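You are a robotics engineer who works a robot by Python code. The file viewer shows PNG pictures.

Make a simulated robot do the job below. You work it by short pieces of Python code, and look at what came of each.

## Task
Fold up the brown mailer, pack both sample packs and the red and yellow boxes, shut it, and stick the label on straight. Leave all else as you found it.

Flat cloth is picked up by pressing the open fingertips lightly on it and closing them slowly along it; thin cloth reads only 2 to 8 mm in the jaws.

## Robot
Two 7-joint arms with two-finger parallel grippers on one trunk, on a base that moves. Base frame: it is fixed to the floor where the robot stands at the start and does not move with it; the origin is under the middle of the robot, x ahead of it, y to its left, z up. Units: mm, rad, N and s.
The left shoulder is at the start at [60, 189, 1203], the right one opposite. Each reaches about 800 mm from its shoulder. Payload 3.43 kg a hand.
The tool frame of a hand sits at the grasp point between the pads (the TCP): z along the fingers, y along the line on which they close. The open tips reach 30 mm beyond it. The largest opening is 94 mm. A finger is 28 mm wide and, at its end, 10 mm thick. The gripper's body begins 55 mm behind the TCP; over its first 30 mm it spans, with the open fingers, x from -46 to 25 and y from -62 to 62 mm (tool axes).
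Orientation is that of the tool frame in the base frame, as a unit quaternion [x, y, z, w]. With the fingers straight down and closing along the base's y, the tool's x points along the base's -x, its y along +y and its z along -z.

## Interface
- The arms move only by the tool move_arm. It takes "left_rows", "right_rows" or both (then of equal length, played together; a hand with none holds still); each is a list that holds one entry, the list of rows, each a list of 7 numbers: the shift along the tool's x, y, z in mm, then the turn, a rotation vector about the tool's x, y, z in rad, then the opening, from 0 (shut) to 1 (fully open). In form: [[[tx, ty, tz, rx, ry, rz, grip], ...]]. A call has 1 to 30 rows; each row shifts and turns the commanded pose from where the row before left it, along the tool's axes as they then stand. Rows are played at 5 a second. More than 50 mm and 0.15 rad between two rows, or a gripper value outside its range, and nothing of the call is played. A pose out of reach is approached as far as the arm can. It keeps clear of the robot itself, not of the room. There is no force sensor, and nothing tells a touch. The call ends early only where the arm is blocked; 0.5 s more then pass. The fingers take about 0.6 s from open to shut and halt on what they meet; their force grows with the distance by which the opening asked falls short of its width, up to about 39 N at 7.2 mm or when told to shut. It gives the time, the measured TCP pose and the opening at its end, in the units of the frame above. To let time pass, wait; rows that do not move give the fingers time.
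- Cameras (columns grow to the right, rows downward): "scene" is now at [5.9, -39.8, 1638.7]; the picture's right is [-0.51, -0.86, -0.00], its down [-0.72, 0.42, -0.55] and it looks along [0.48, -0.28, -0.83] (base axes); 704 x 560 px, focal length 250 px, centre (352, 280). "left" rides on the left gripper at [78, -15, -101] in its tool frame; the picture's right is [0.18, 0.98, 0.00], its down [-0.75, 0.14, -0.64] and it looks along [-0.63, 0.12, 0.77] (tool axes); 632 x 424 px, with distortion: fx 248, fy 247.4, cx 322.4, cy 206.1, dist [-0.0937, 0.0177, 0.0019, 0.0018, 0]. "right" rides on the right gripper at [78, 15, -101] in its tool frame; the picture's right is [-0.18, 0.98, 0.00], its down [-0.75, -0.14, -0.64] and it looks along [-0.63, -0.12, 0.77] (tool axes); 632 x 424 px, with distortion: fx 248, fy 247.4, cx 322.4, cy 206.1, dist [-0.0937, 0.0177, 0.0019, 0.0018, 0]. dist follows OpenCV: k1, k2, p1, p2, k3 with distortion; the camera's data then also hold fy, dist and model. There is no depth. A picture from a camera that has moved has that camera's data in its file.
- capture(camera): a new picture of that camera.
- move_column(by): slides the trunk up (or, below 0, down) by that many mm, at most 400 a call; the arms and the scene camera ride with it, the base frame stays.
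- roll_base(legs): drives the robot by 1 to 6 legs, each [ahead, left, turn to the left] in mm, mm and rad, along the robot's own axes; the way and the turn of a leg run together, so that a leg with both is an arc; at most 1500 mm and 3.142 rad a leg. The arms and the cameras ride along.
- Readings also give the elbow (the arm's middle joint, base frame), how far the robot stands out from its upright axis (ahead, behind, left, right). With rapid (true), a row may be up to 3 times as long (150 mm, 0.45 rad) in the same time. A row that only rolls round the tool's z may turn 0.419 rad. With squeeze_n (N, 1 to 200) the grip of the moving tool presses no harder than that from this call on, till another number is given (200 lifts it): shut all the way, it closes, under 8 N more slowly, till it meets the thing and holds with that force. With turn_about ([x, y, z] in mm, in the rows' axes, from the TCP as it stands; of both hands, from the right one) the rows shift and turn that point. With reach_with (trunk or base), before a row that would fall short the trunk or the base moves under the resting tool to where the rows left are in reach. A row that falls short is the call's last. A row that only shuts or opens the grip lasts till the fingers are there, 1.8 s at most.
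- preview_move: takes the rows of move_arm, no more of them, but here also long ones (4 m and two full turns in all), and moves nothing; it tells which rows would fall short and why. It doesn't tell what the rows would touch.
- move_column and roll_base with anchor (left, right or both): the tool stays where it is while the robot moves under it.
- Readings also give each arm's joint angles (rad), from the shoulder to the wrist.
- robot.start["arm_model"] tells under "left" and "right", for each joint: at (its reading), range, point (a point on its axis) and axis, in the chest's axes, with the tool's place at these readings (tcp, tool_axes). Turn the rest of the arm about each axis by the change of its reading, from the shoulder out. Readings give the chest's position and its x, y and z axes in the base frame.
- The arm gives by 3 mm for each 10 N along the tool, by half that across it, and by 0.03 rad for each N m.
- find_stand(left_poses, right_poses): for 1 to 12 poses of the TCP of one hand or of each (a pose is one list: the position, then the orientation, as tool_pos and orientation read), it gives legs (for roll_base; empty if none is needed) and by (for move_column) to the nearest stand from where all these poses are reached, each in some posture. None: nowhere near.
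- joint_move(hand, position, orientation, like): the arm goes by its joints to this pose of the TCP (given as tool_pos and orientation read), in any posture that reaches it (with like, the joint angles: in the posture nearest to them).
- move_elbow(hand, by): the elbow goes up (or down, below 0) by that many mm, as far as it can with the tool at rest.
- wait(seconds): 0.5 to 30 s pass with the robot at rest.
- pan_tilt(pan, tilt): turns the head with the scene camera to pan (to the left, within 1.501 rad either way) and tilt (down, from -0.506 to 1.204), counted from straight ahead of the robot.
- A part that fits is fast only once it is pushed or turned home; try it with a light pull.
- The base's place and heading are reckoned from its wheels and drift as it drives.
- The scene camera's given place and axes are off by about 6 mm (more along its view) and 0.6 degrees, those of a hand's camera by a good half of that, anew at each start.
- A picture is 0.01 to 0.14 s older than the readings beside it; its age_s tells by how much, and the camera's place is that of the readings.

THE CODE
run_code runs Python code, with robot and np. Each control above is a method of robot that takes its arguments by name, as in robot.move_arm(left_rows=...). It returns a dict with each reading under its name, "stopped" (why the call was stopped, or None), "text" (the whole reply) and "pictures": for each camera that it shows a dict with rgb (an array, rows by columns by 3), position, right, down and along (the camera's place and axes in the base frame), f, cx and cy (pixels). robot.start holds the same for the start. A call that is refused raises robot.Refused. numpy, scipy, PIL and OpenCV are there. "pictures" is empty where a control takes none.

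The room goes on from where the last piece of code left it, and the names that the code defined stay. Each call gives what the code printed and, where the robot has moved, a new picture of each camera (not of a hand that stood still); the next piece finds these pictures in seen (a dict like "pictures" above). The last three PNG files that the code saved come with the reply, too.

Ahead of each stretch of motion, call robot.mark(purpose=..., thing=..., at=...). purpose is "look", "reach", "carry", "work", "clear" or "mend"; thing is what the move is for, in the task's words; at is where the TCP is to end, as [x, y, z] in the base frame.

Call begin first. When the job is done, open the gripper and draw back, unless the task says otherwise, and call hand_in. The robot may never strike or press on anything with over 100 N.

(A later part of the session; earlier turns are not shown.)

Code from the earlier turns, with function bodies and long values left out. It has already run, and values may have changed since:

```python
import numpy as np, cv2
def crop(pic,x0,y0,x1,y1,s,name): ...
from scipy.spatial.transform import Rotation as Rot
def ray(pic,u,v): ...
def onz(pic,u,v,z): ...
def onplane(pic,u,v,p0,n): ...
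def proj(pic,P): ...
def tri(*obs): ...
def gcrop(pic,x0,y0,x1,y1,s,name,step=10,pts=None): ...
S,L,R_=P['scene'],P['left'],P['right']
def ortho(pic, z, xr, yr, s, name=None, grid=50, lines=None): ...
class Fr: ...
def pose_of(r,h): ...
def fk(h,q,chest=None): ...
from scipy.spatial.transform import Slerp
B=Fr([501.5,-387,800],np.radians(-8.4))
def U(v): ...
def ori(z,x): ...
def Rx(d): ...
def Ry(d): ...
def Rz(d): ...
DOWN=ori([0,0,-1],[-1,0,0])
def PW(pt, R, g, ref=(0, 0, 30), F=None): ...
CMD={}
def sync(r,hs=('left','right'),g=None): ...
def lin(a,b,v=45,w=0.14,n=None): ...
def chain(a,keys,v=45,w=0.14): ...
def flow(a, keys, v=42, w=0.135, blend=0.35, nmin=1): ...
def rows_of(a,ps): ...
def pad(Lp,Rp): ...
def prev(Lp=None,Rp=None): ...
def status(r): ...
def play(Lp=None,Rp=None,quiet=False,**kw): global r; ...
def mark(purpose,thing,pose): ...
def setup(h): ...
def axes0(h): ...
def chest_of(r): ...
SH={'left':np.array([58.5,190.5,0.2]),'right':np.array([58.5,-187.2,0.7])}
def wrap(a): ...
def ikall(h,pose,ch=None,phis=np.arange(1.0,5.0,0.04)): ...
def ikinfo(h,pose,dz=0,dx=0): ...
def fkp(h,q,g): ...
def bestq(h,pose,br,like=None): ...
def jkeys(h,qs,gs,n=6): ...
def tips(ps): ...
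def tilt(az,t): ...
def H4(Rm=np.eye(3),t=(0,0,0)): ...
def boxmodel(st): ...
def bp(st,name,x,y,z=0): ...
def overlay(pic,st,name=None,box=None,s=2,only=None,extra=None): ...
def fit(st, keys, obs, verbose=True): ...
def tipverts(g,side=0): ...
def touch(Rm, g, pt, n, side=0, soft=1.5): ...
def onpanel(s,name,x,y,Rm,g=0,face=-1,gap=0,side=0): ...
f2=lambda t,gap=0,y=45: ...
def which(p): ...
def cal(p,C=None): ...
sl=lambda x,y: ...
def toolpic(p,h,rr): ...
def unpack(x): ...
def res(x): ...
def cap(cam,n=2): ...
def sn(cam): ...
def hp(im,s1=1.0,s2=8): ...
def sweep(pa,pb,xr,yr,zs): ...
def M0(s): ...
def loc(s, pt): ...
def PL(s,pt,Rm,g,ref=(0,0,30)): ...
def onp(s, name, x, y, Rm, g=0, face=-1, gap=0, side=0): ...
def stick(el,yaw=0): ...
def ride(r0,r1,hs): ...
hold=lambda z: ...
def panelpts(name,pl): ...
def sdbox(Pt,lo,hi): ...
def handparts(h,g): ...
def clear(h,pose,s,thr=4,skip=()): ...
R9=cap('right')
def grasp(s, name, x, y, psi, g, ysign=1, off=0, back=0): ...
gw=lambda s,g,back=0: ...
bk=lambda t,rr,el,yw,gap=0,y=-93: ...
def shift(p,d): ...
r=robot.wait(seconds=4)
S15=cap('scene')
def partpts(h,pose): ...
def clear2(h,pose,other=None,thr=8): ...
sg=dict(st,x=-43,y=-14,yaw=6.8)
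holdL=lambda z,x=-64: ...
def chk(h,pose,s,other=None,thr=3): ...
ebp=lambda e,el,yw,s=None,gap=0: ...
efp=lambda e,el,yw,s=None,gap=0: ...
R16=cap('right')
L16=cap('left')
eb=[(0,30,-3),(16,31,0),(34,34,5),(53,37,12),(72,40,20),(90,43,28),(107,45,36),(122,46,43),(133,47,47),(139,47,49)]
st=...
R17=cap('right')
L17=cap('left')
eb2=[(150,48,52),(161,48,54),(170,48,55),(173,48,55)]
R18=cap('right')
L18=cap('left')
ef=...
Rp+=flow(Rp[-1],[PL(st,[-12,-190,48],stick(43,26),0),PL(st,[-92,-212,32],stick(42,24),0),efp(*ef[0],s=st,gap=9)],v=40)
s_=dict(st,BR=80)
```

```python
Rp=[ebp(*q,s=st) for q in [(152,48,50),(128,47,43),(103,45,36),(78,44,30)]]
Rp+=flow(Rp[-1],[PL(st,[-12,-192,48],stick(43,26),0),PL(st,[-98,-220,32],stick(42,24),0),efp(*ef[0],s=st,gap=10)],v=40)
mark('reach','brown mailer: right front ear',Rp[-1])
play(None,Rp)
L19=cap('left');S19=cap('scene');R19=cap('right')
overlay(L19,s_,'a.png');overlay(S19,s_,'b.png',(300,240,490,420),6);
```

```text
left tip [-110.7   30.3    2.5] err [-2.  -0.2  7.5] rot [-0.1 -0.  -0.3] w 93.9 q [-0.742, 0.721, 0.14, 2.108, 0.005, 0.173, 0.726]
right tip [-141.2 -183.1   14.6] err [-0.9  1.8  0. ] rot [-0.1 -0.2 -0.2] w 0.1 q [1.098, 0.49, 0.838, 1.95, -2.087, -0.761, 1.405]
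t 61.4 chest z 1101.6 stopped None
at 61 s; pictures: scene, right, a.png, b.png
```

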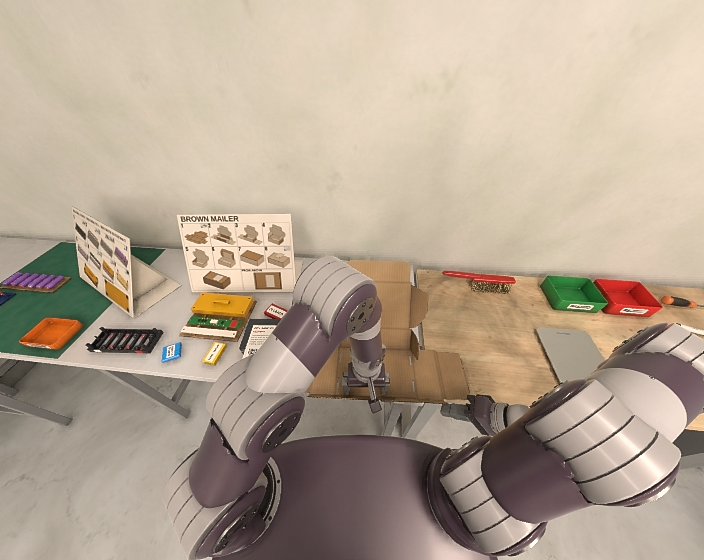

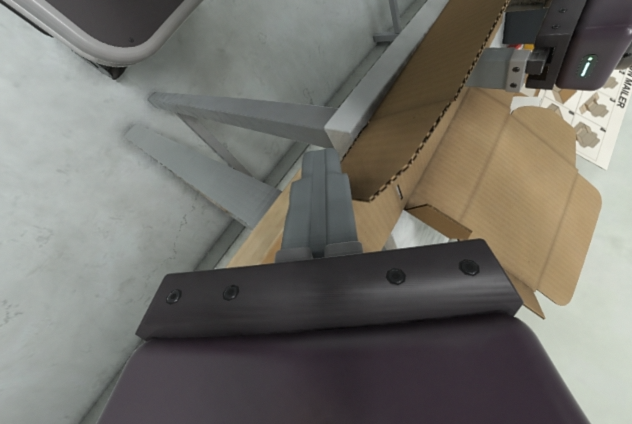

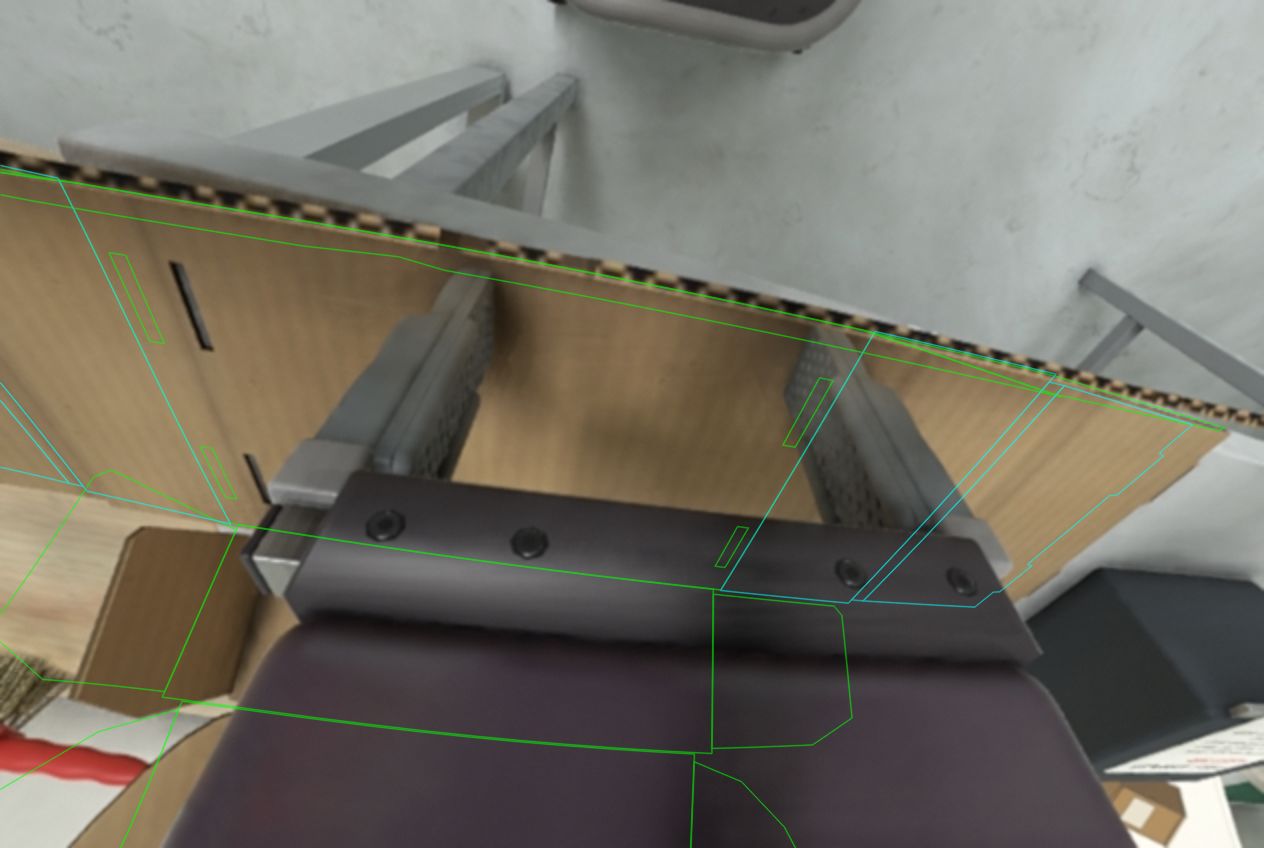

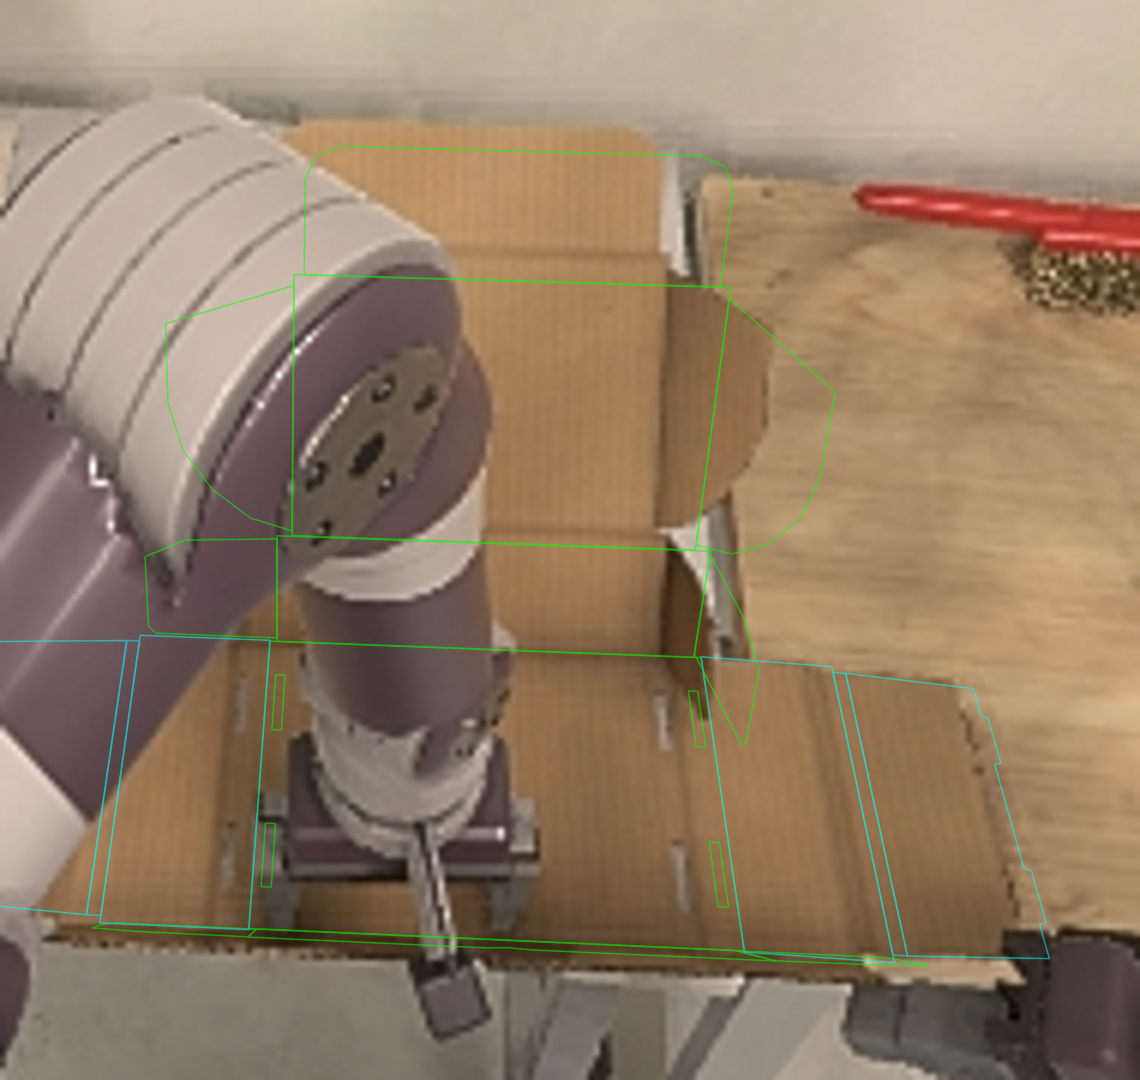

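```python
st=fit(dict(st,y=6,BR=80,FR=0,OR=0),['x','y','yaw','B','BR','F','FR','D'],[(L19,*sl(-56.5,-111),(87.5,131)),(L19,*sl(-25,-111),(103.5,175)),(L19,*sl(25,-111),(124,227)),(L19,'IL',(69.5,70,1.5),(615,215)),(L19,'BR',(71,55,0),(37,341)),(L19,'BR',(71,7,0),(63.5,268)),(L19,'B',(72,-114,0),(116,350)),(L19,'F',(63,0,0),(232,121)),
 (R19,'FR',(71,-55,0),(369,201)),(R19,'FR',(49,-67,0),(402,171)),(R19,'F',(72,114,0),(448,112)),(S19,'D',(152,-106,1.5),(410.8,282.3)),(S19,*sl(-41,111),(337.7,382.5)),(S19,*sl(41,-111),(410,360)),(R19,'D',(152,-106,0),(526,289)),(R19,'D',(152,106,0),(577,172))])
overlay(L19,st,'a.png');overlay(S19,st,'b.png',(300,240,490,420),6);overlay(R19,st,'c.png',(300,0,632,340),3.4);
```

```text
{'x': -47.2, 'y': 0.4, 'yaw': 5.7, 'B': 58.5, 'BR': 82.5, 'F': 64.6, 'FR': -6.6, 'D': -13.7} res [-6.8  3.  -4.8  2.4 -2.6  2.2  0.7 -4.  -2.1  4.6  2.  -2.2 -2.3 -0.6 10.3  1.3 -6.3  3.7 -0.9  3.3  4.1 -2.  -0.9 -1.6  1.6 -0.1  0.6 -1.7  3.9 -0.5 -4.
 -2.1]
at 61 s; pictures: a.png, b.png, c.png
```

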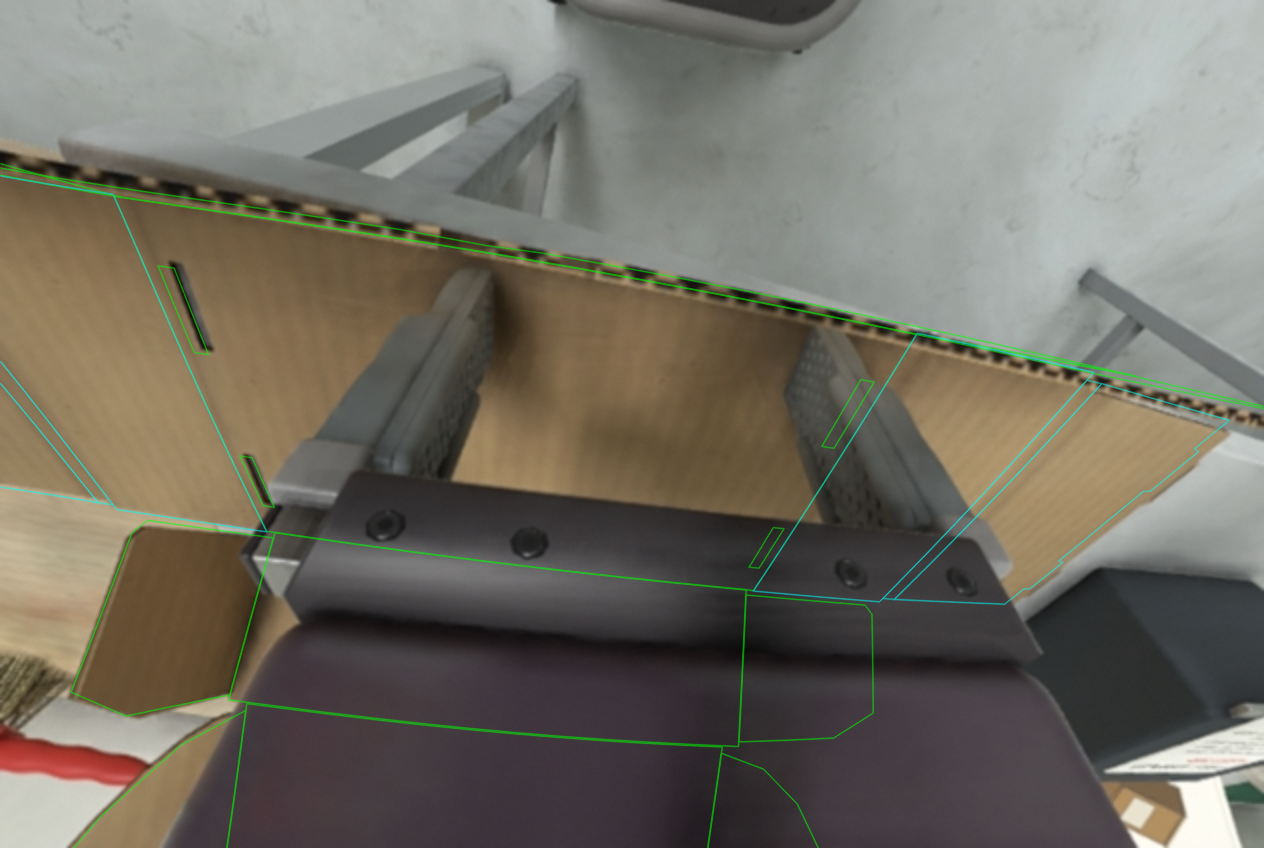

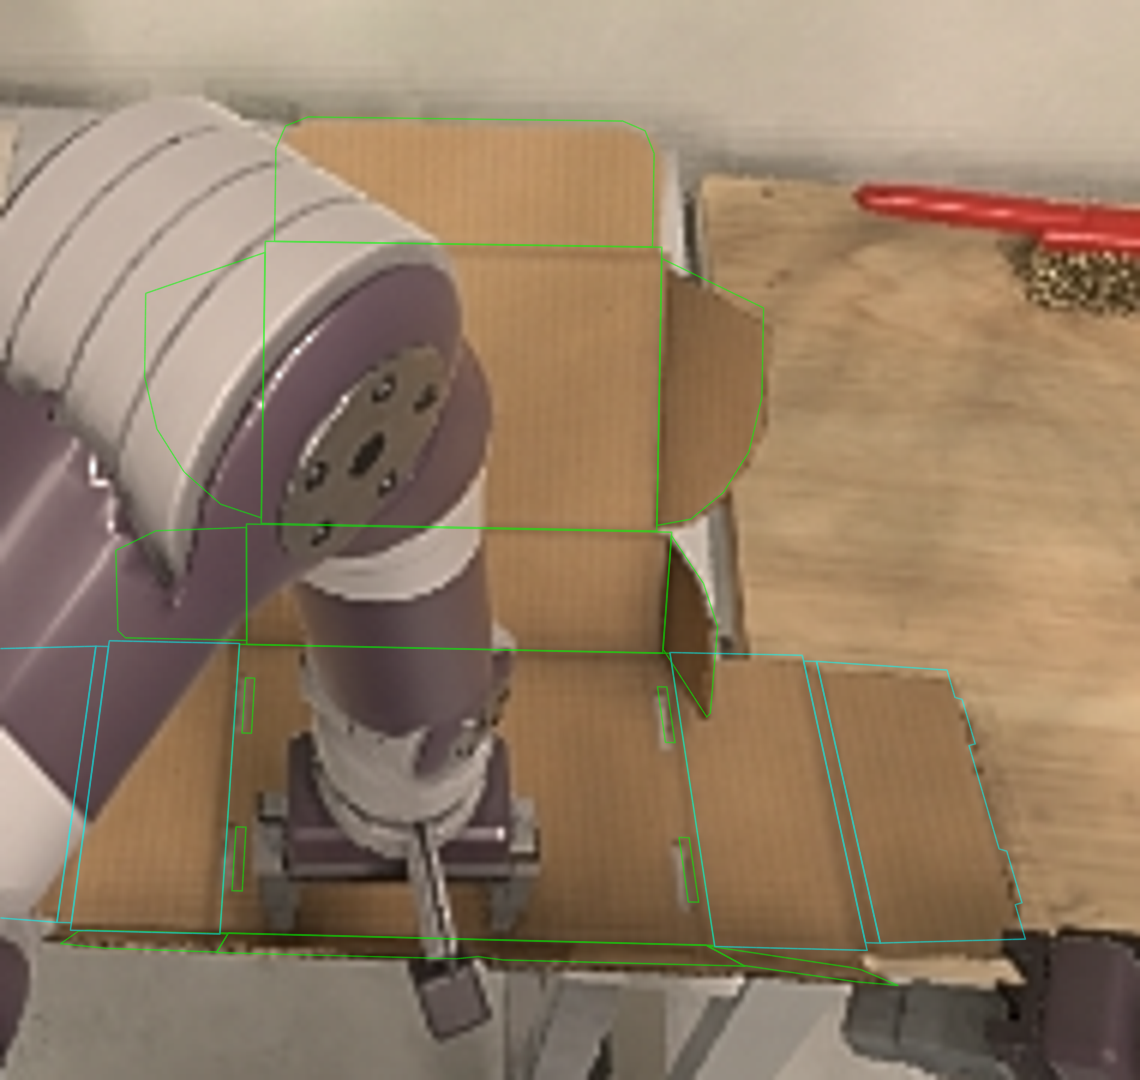

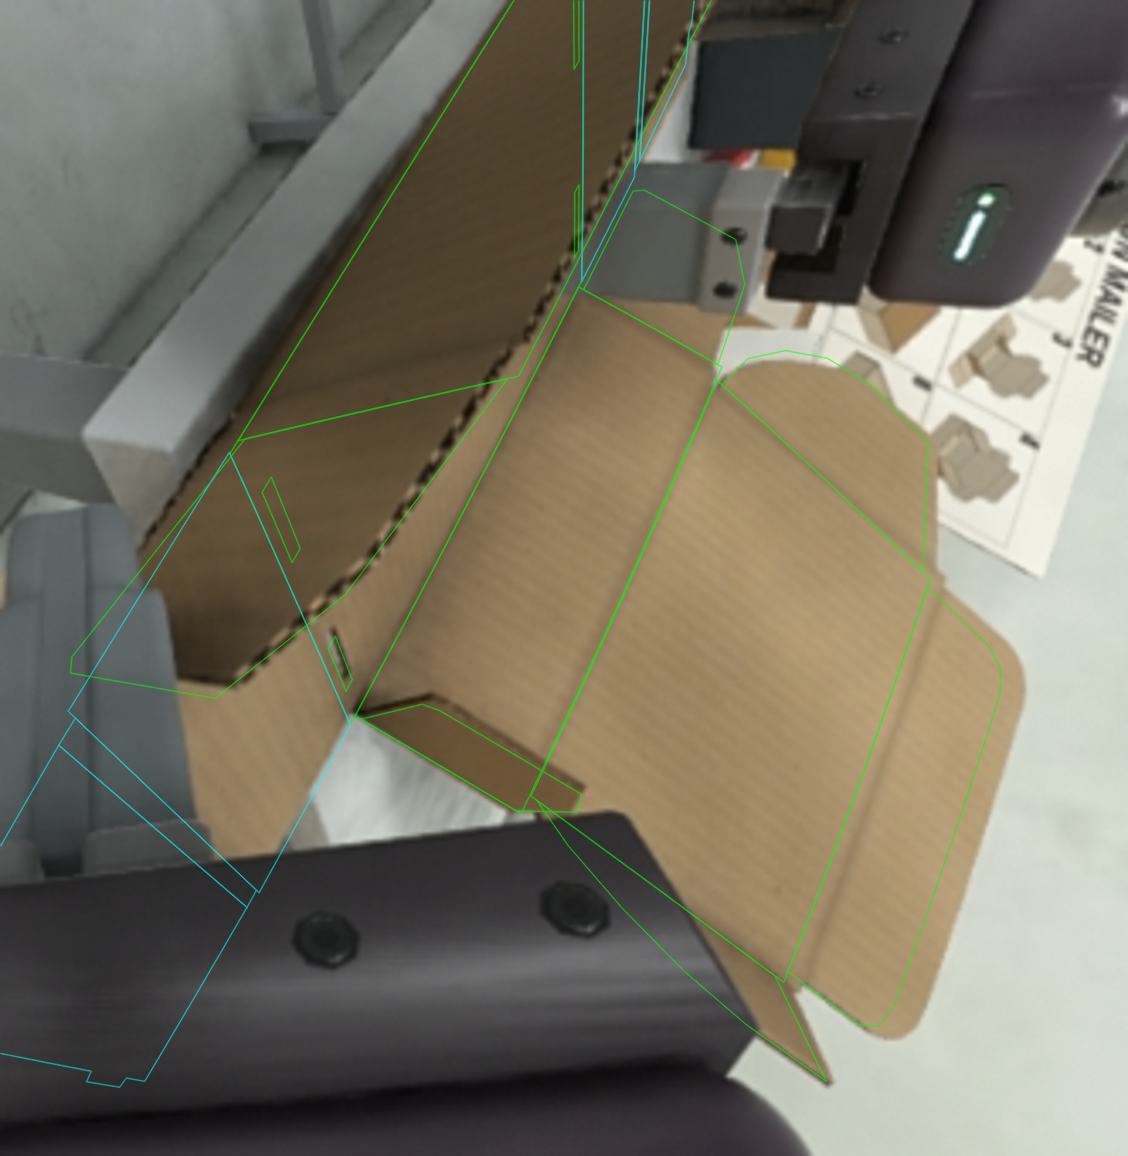

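```python
st.update(x=-47,y=1.5,yaw=5.5,F=65,FR=-3)
def dense(h,ps,ss,other=None,thr=3,tip=True,a=None):
    a=a or CMD[h]
    for i,b in enumerate(ps):
        s=ss[i] if isinstance(ss,list) else ss;worst={}
        sp=(ss[i-1] if i else ss[0]) if isinstance(ss,list) else ss
        for j,p_ in enumerate(lin(a,b,n=4)):
            t=(j+1)/4;s2={k:sp.get(k,0)*(1-t)+s.get(k,0)*t for k in set(s)|set(sp)}
            o=other[min(i,len(other)-1)] if isinstance(other,list) else other
            for x in clear(h,p_,s2,thr)+(clear2(h,p_,o) if j%2 else []):
                k,v=x.rsplit(' ',1)
                if tip or 'tip' not in k or 'bench' in k: worst[k]=min(worst.get(k,99),float(v))
        if worst: print(' row',i,worst)
        a=b
efs=[(0,42,24,66),(16,43,20,68),(36,44,13,70),(57,45,7,70),(78,46,2,70),(98,48,0,69),(117,50,-2,68),(135,52,-5,66),(151,53,-8,63),(163,54,-11,61),(170,54,-13,59)]
ss=[dict(st,FR=q[0],F=q[3]) for q in efs]
Rp=[efp(*q[:3],s=s_) for q,s_ in zip(efs,ss)]
dense('right',Rp,ss,CMD['left'],tip=False);prev(None,Rp)
```

```text
row 0 {'FR/fin+': -5.0, 'FR/fin-': 2.0}
 row 1 {'FR/fin+': -4.0}
 row 2 {'FR/fin+': 0.0}
preview 11 rows: every row is in reach
at 61 s; pictures: scene
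```

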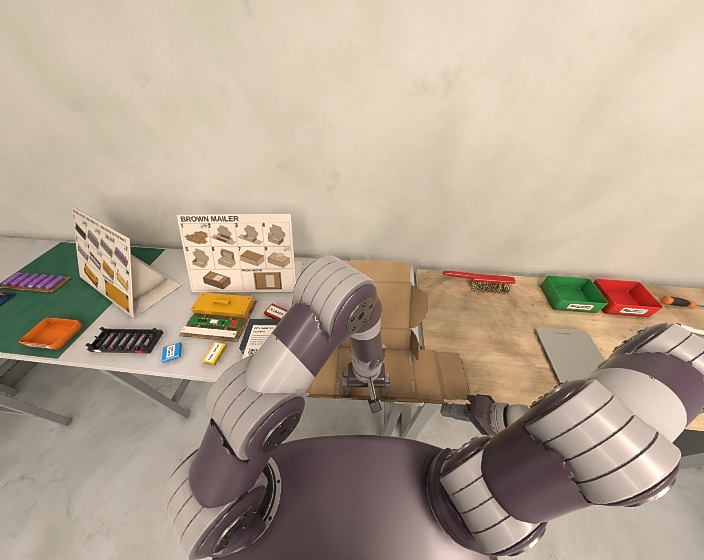

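```python
efs=[(0,40,31,65),(10,41,28,66),(26,43,20,68),(44,44,12,70),(62,45,6,70),(80,46,2,70),(98,48,0,69),(117,50,-2,68),(135,52,-5,66),(151,53,-8,63),(163,54,-11,61),(170,54,-13,59)]
ss=[dict(st,FR=q[0],F=q[3]) for q in efs]
Rp=[efp(*q[:3],s=s_,gap=(6 if q[0]==0 else 0)) for q,s_ in zip(efs,ss)]
dense('right',Rp,ss,CMD['left'],tip=False);prev(None,Rp)
mark('work','brown mailer: right front ear',Rp[-1])
play(None,Rp)
R20=cap('right');L20=cap('left')
overlay(R20,ss[-1],'a.png');overlay(L20,ss[-1],'c.png');
```

```text
row 0 {'FR/fin+': 2.0}
 row 1 {'FR/fin+': -1.0}
 row 2 {'FR/fin+': -0.0}
 row 3 {'FR/fin+': 3.0}
preview 12 rows: every row is in reach
left tip [-110.7   30.4    2.5] err [-1.9 -0.2  7.5] rot [-0.   0.1 -0.2] w 93.9 q [-0.744, 0.721, 0.14, 2.108, 0.005, 0.173, 0.73]
right tip [-114.2  -72.3   31.5] err [-0.4  1.3  0.4] rot [-0.1 -0.1 -0.1] w 0.1 q [0.311, 0.403, 0.684, 2.007, -2.135, -0.649, 1.639]
t 64.3 chest z 1101.6 stopped None
at 64 s; pictures: scene, right, a.png, c.png
```

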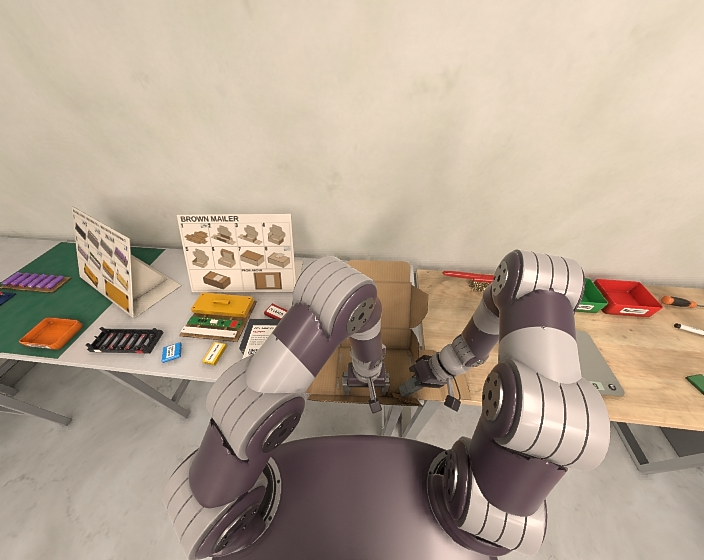

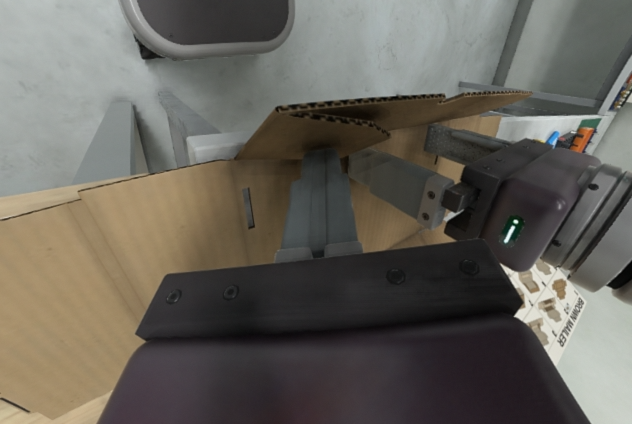

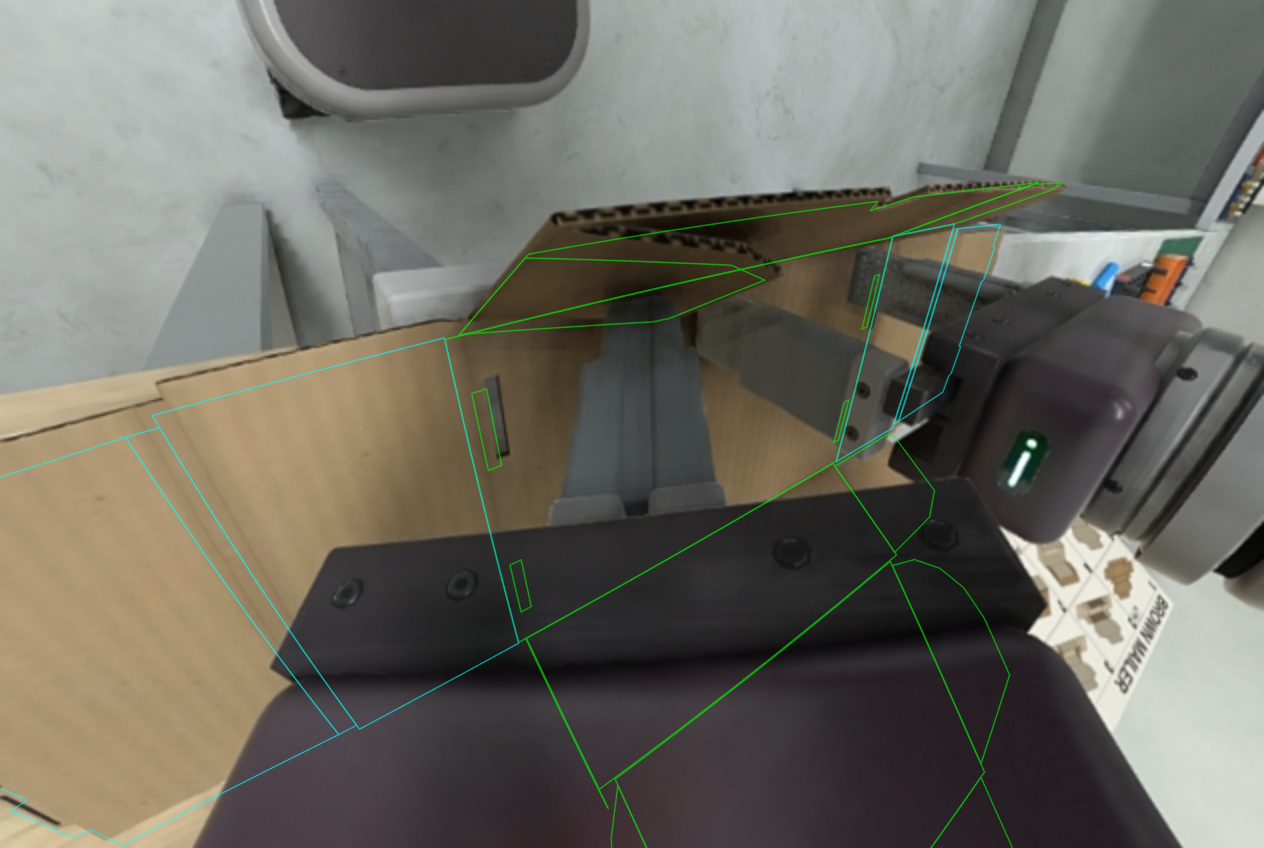

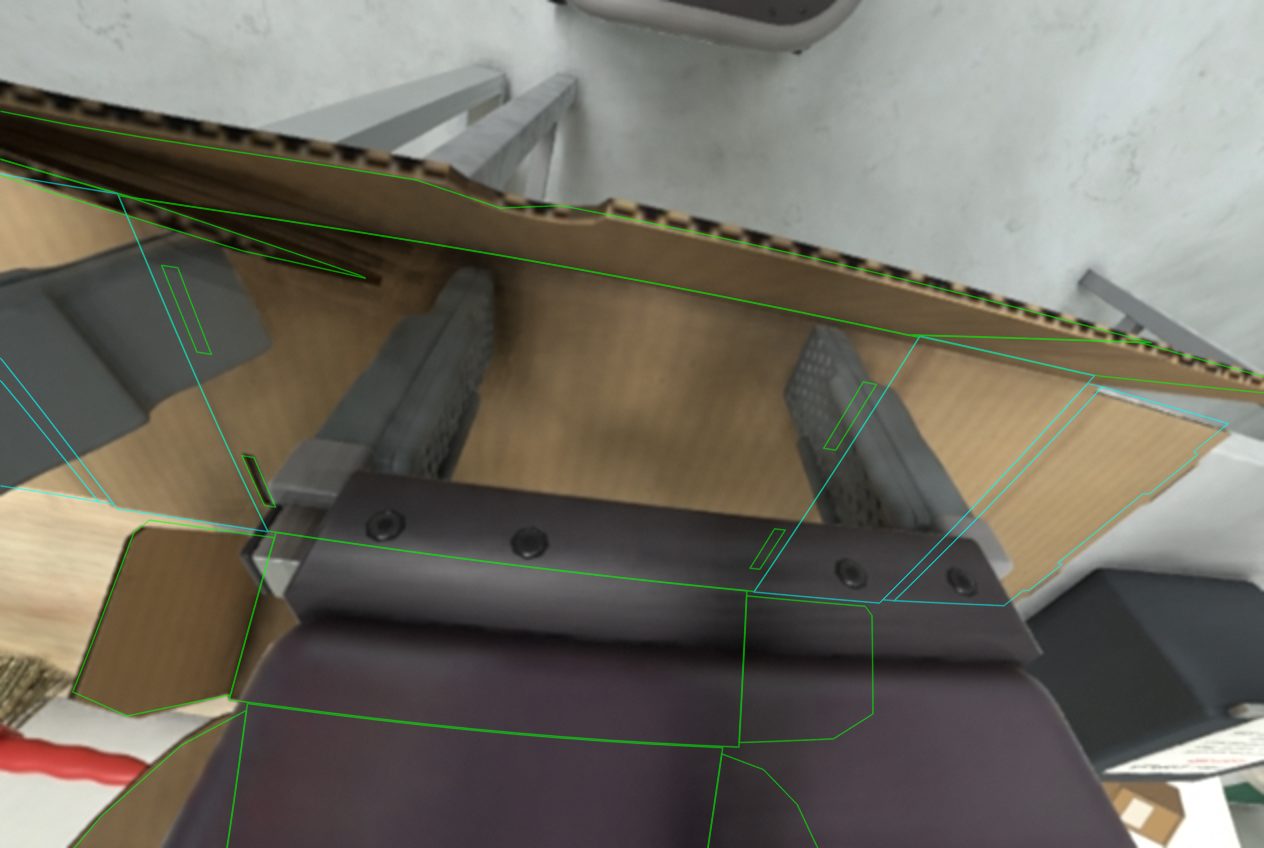

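```python
st.update(x=-47.5,y=3.2,yaw=5.2,F=58,FR=82,B=59,D=-13,OR=0)
def stickL(el,yaw=0): return Rz(yaw)@Rx(el-90)@DOWN
RHR=Rz(90)@Ry(-22)@DOWN
holdR=lambda z,g=0.85:PL(st,[0,-28,z],RHR,g,(10,0,30))
rt=[(148,53,-8,60),(122,51,-3,63),(97,49,0,66),(74,48,2,66)]
ssR=[dict(st,FR=max(q[0],82),F=q[3]) for q in rt]
Rp=[efp(*q[:3],s=dict(st,FR=q[0],F=q[3])) for q in rt]
Rmid=Rot.from_matrix([stick(52,2),RHR]);Sl=Slerp([0,1],Rmid)
Rp+=flow(Rp[-1],[PL(st,[-30,-152,105],Sl(0.25).as_matrix(),0.3),PL(st,[-3,-50,112],Sl(0.8).as_matrix(),0.7),holdR(60),holdR(12)])
Rp+=[holdR(3),holdR(-5)]
ssR+=[dict(st,F=64)]*(len(Rp)-4)
c=CMD['left']
eblp=lambda e,el,yw,s,gap=0,x=48,y=24:onp(dict(s,BL=e),'BL',x,-y,stickL(el,yw),gap=gap)
Lp=flow(c,[shift(c,[4,0,25]),PL(st,[-20,50,50],tilt(-46,32)@DOWN,0.5),PL(st,[35,200,78],stickL(50,18),0),PL(st,[105,222,62],stickL(48,6),0),PL(st,[140,212,40],stickL(46,0),0),eblp(0,45,-4,st,14,45,30)])
print(len(Lp),len(Rp))
dense('right',Rp,ssR,Lp);print();dense('left',Lp,dict(st,F=62),Rp)
prev(Lp,Rp)
```

```text
14 20
 row 0 {'FR/tip+': -6.0, 'FR/tip-': -6.0}
 row 1 {'FR/tip+': -1.0, 'FR/tip-': 2.0}
 row 2 {'FR/tip+': -1.0}
 row 3 {'FR/tip+': 1.0}
 row 18 {'base/tip+': 0.0, 'base/tip-': 0.0, 'bench/tip+': 3.0, 'bench/tip-': 3.0}
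 row 19 {'base/tip+': -6.0, 'base/tip-': -5.0, 'bench/tip+': -5.0, 'bench/tip-': -5.0}

 row 0 {'base/tip+': -2.0, 'base/tip-': -1.0, 'bench/tip+': 1.0, 'bench/tip-': 2.0}
 row 11 {'disp/body': -9.0, 'disp/motor': 7.0}
 row 12 {'disp/body': -18.0, 'disp/motor': -3.0}
 row 13 {'disp/body': -10.0, 'disp/motor': 4.0, 'BL/fin-': -4.0, 'BL/fin+': 2.0, 'disp/wrist': 5.0}
preview 20 rows: left hand would fall short: row 13 (row 13: joint 3, 6 at its end (1 is at the shoulder); short by 28.0 mm and 0.07 rad; another posture of the arm reaches the last pose; with reach_with the robot looks for a place from which the rows are in reach)
at 64 s; pictures: scene
```

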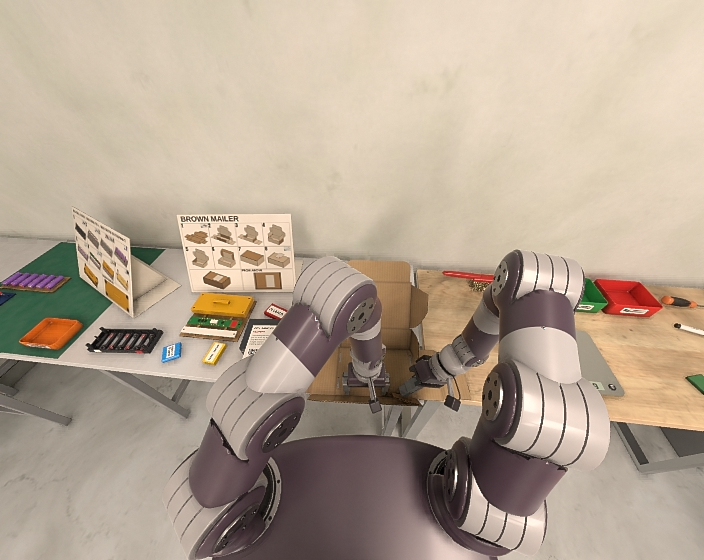

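```python
gcrop(L20,490,250,632,424,6,'a.png',10)
gcrop(S15,200,270,340,380,8,'b.png',10)
gcrop(cal(L),280,170,420,270,8,'c.png',10)
```

```text
at 64 s; pictures: a.png, b.png, c.png
```

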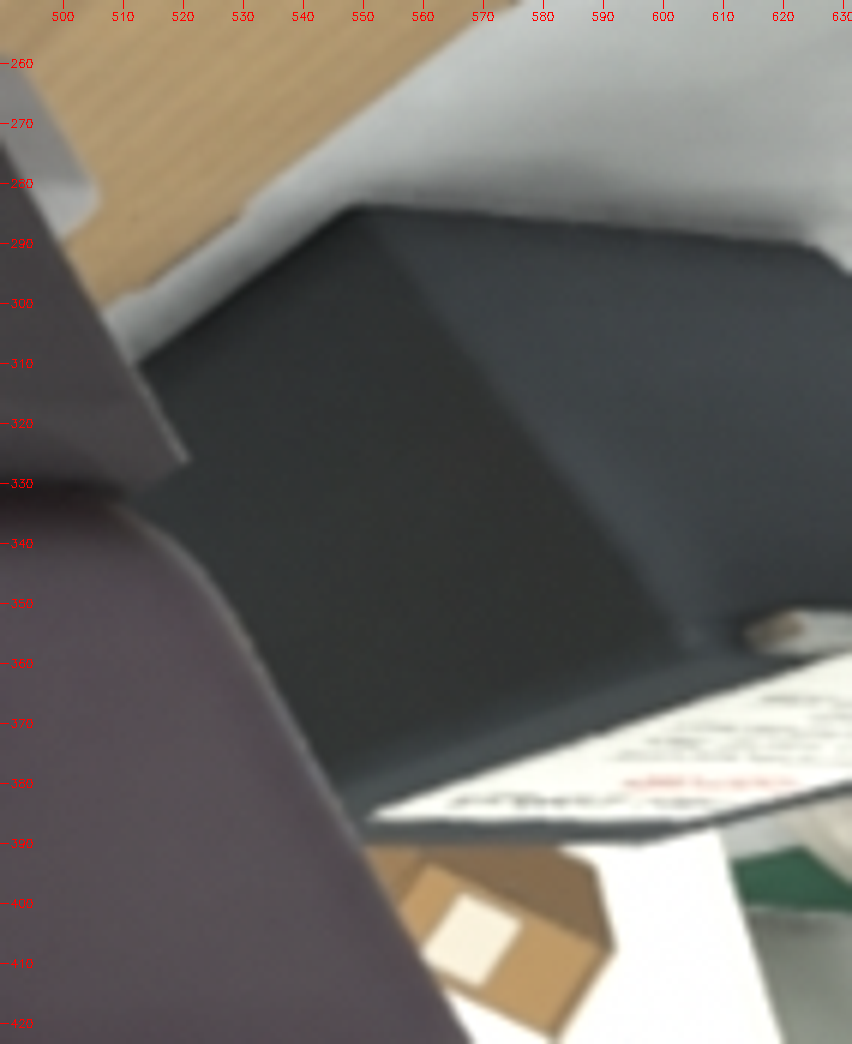

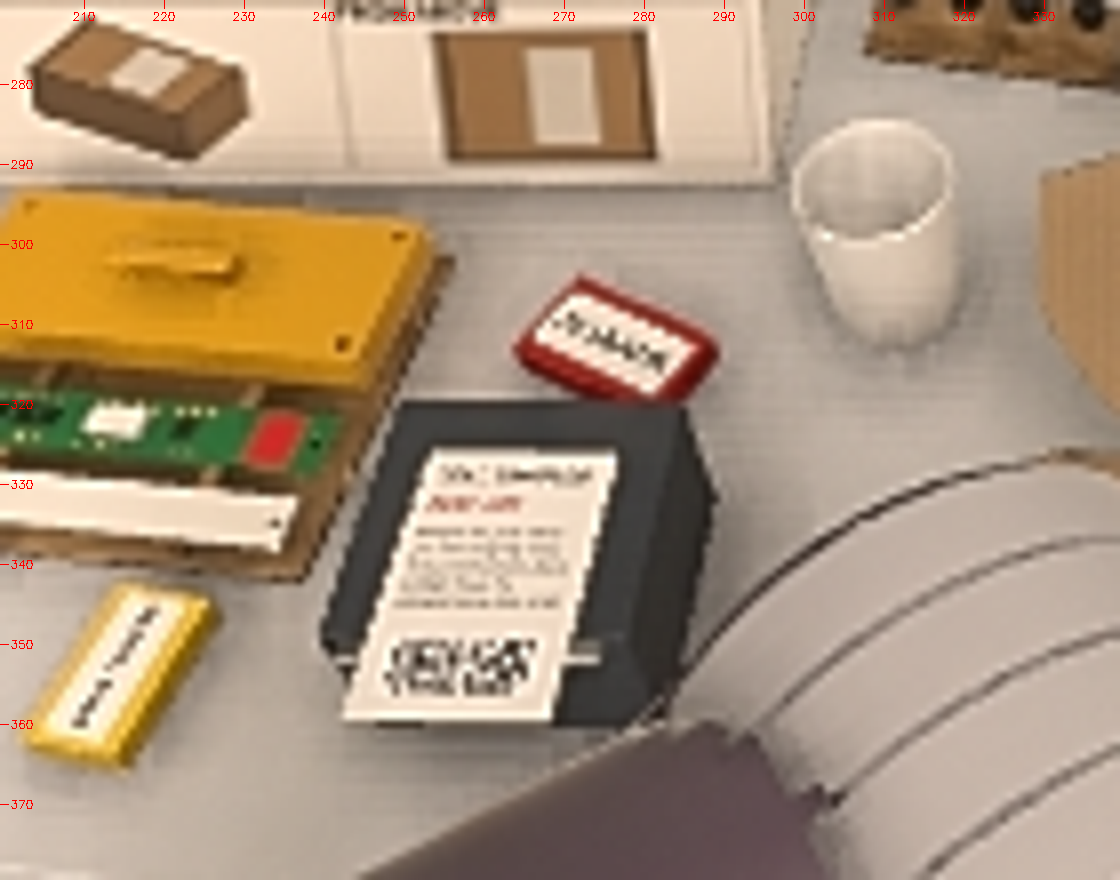

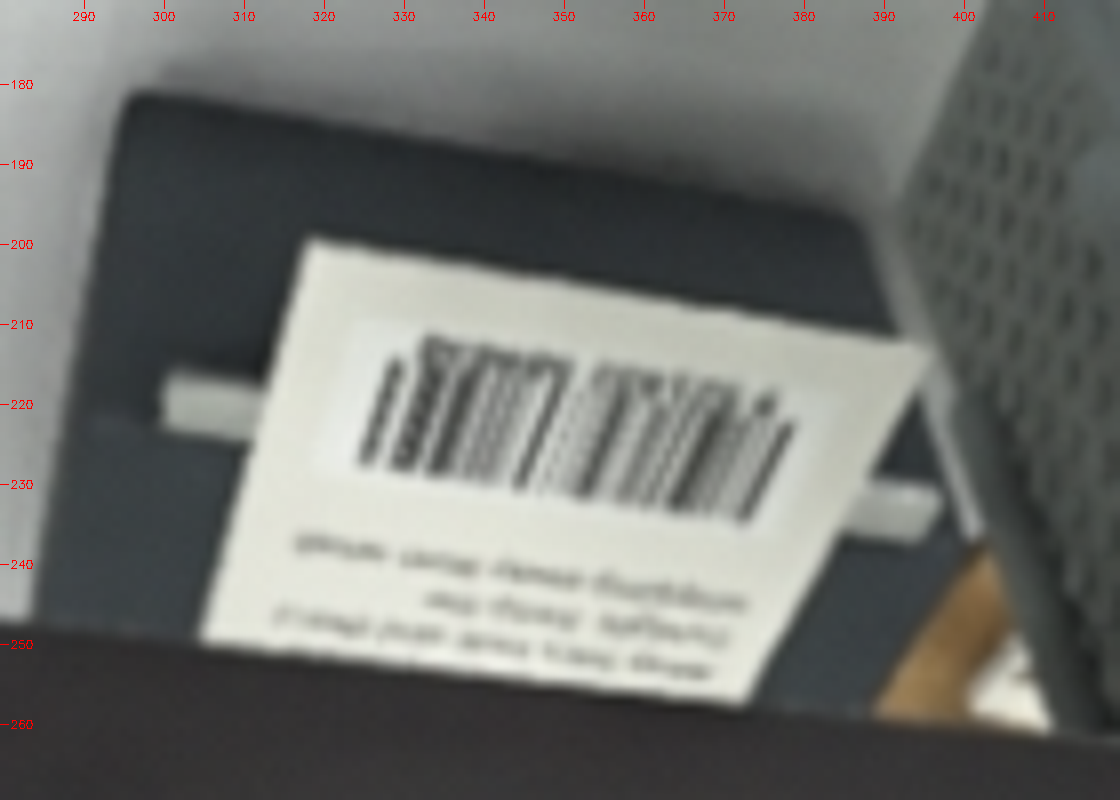

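```python
Lb0=B.pic(cal(L));Sb15=B.pic(S15);Lb20=B.pic(L20)
print('label near right',tri((Lb0,318,199),(Sb15,268.5,359.7)));print('label near left',tri((Lb0,396.5,213),(Sb15,242.3,359.3)))
print('label far right',tri((Lb20,551,385.5),(Sb15,276.7,326)));print('label far left',tri((Lb20,605,386.5),(Sb15,253.3,325.7)))
print('bar right',tri((Lb0,300,219.5),(Sb15,274.3,351.8),(Lb20,618,354.5)))
print('stand foot',onz(Lb20,548,283.5,0),onz(Lb20,625,290.5,0),onz(Sb15,289,332,0),onz(Lb0,295.5,180.5,0),onz(Lb0,387,196.5,0))
print('stand top far',tri((Lb20,597,390),(Sb15,249.3,319.7)),onz(Sb15,285,320,75))
Rb9=B.pic(R9)
print('mug',onz(Sb15,311.5,313,0),onz(Sb15,308.7,292,95),tri((Sb15,308.7,292),(Rb9,393,127)),onz(Sb15,298.5,292,92),onz(Sb15,319,292,92))
```

```text
label near right (array([-84.3, 314.5,  76.5]), [1.2, 1.2])
label near left (array([-96.2, 385.6,  83.4]), [0.0, 0.0])
label far right (array([ 30.4, 329. ,  74.4]), [0.3, 0.3])
label far left (array([ 22.2, 404.1,  74.9]), [0.5, 0.5])
bar right (array([-54. , 307.2,  72.8]), [2.4, 2.9, 1.1])
stand foot [-45.7 300.1   0. ] [-59.2 414.7   0. ] [ 57. 311.   0.] [-44.1 299.5   0. ] [-58.3 416.2   0. ]
stand top far (array([ 44.6, 427.6,  72.7]), [0.8, 0.8]) [ 55.5 309.5  75. ]
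mug [146.8 252.2   0. ] [167.2 255.3  95. ] (array([174.1, 257. ,  89.8]), [2.0, 2.0]) [165.4 292.1  92. ] [174.1 220.3  92. ]
at 64 s; pictures: none, as the robot has not moved
```

```python
OBST={'disp':(Rz(6.8),np.array([-1,363,0]),(-54,-59,0),(54,59,74)),'label':(Rz(6.8),np.array([-30,358,0]),(-60,-39,70),(60,39,82)),'mug':(np.eye(3),np.array([174,256,0]),(-38,-38,0),(38,38,94))}
def clear2(h,pose,other=None,thr=8):
    out=[];PP=partpts(h,pose)
    for pn,Q in PP.items():
        for k,(Ro,co,lo,hi) in OBST.items():
            d=sdbox((Q-co)@Ro,lo,hi).min()
            if d<thr: out.append('%s/%s %.0f'%(k,pn,d))
    if other is not None:
        oh='left' if h=='right' else 'right';p=B.b(other[0]);Rm=B.R.T@other[1];best=(999,)
        for on,(lo,hi) in handparts(oh,other[2]).items():
            for pn,Q in PP.items():
                best=min(best,(sdbox((Q-p)@Rm,lo,hi).min(),on,pn))
        if best[0]<thr+17: out.append('HAND %s/%s %.0f'%(best[1],best[2],best[0]))
    return out
def shoulder(h):
    c,A=chest_of(r);return B.b(c+A@SH[h])
def inplane(h,tip,t,R0,g):
    d=np.array(tip)-shoulder(h);az=np.degrees(np.arctan2(d[1],d[0]));return PW(tip,tilt(az,t)@R0,g)
R0=Rz(6.8)@DOWN
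Lp=[inplane('left',loc(st,p_),t,R0,g) for p_,t,g in[((-56,37,14),4,1),((-46,42,32),12,0.8),((-34,54,48),20,0.55),((-22,72,60),27,0.3),((-8,98,70),33,0.1)]]
Lp+=flow(Lp[-1],[PL(st,[45,176,80],stickL(54,24),0),PL(st,[122,184,78],stickL(54,0),0),PL(st,[132,176,45],stickL(52,-6),0),eblp(0,50,-10,st,14,50,28)])
dense('left',Lp,dict(st,F=62),Rp);prev(Lp,Rp);print(len(Lp))
ebl=[(0,50,-10,61),(14,50,-6,66),(30,50,1,72),(48,50,9,76),(66,50,17,78),(84,50,25,78),(101,50,33,77),(116,50,40,75),(129,50,45,73),(139,50,49,71)]
ss=[dict(st,BL=q[0],B=q[3],F=62) for q in ebl]
Lp2=[eblp(*q[:3],s_,0,48,27) for q,s_ in zip(ebl,ss)]
dense('left',Lp2,ss,Rp[-1],tip=False,a=Lp[-1]);prev(Lp+[Lp[-1]]*(len(Rp)-len(Lp))+Lp2,Rp)
```

```text
row 0 {'base/tip+': -4.0, 'base/tip-': -3.0, 'bench/tip+': -1.0, 'bench/tip-': 0.0}
 row 14 {'BL/tip-': 2.0, 'BL/fin-': -3.0}
preview 20 rows: every row is in reach
15
 row 0 {'BL/fin+': -4.0, 'BL/fin-': -8.0}
 row 1 {'BL/fin+': -3.0, 'BL/fin-': -8.0}
 row 2 {'BL/fin+': 1.0, 'BL/fin-': -6.0}
 row 3 {'BL/fin-': -1.0}
preview 30 rows: every row is in reach
at 64 s; pictures: scene
```

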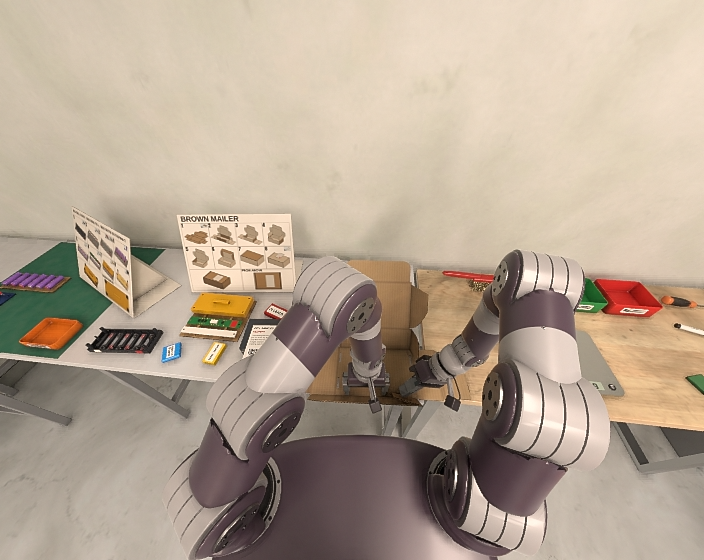

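```python
Lp=[CMD['left']]*3+Lp[:5]
Lp+=flow(Lp[-1],[PL(st,[45,176,80],stickL(54,24),0),PL(st,[122,184,78],stickL(54,0),0),PL(st,[134,177,45],stickL(52,-6),0),eblp(0,50,-10,st,19,52,30)])
dense('left',Lp,dict(st,F=62),Rp);dense('right',Rp,ssR,Lp,tip=False);prev(Lp,Rp)
mark('reach','brown mailer: left back ear (right hand holds the base)',Lp[-1])
play(Lp,Rp)
L21=cap('left');R21=cap('right');S21=cap('scene')
overlay(L21,st,'a.png');overlay(R21,st,'b.png');overlay(S21,st,'c.png',(280,240,470,420),6);
```

```text
row 0 {'base/tip+': -5.0, 'base/tip-': -5.0, 'bench/tip+': -5.0, 'bench/tip-': -5.0}
 row 1 {'base/tip+': -5.0, 'base/tip-': -5.0, 'bench/tip+': -5.0, 'bench/tip-': -5.0}
 row 2 {'base/tip+': -5.0, 'base/tip-': -5.0, 'bench/tip+': -5.0, 'bench/tip-': -5.0}
 row 3 {'base/tip+': -4.0, 'base/tip-': -3.0, 'bench/tip+': -1.0, 'bench/tip-': 0.0}
 row 17 {'BL/fin-': 2.0}
 row 18 {'bench/tip+': 3.0, 'bench/tip-': 3.0}
 row 19 {'bench/tip+': -5.0, 'bench/tip-': -5.0}
preview 20 rows: every row is in reach
left tip [ 55.8 181.9  12.4] err [-1.   2.6  2.1] rot [-0.  -0.  -0.2] w 0.2 q [0.119, 1.185, -0.164, 1.63, -2.295, -0.955, 2.149]
right tip [-43.2 -15.3   8.9] err [ 2.6  0.2 10.1] rot [-0.1  0.1 -0.1] w 79.5 q [-0.047, 0.255, 0.944, 1.7, -2.053, -0.433, 0.609]
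t 68.6 chest z 1098.8 stopped None
at 69 s; pictures: scene, right, left, a.png, b.png, c.png
```

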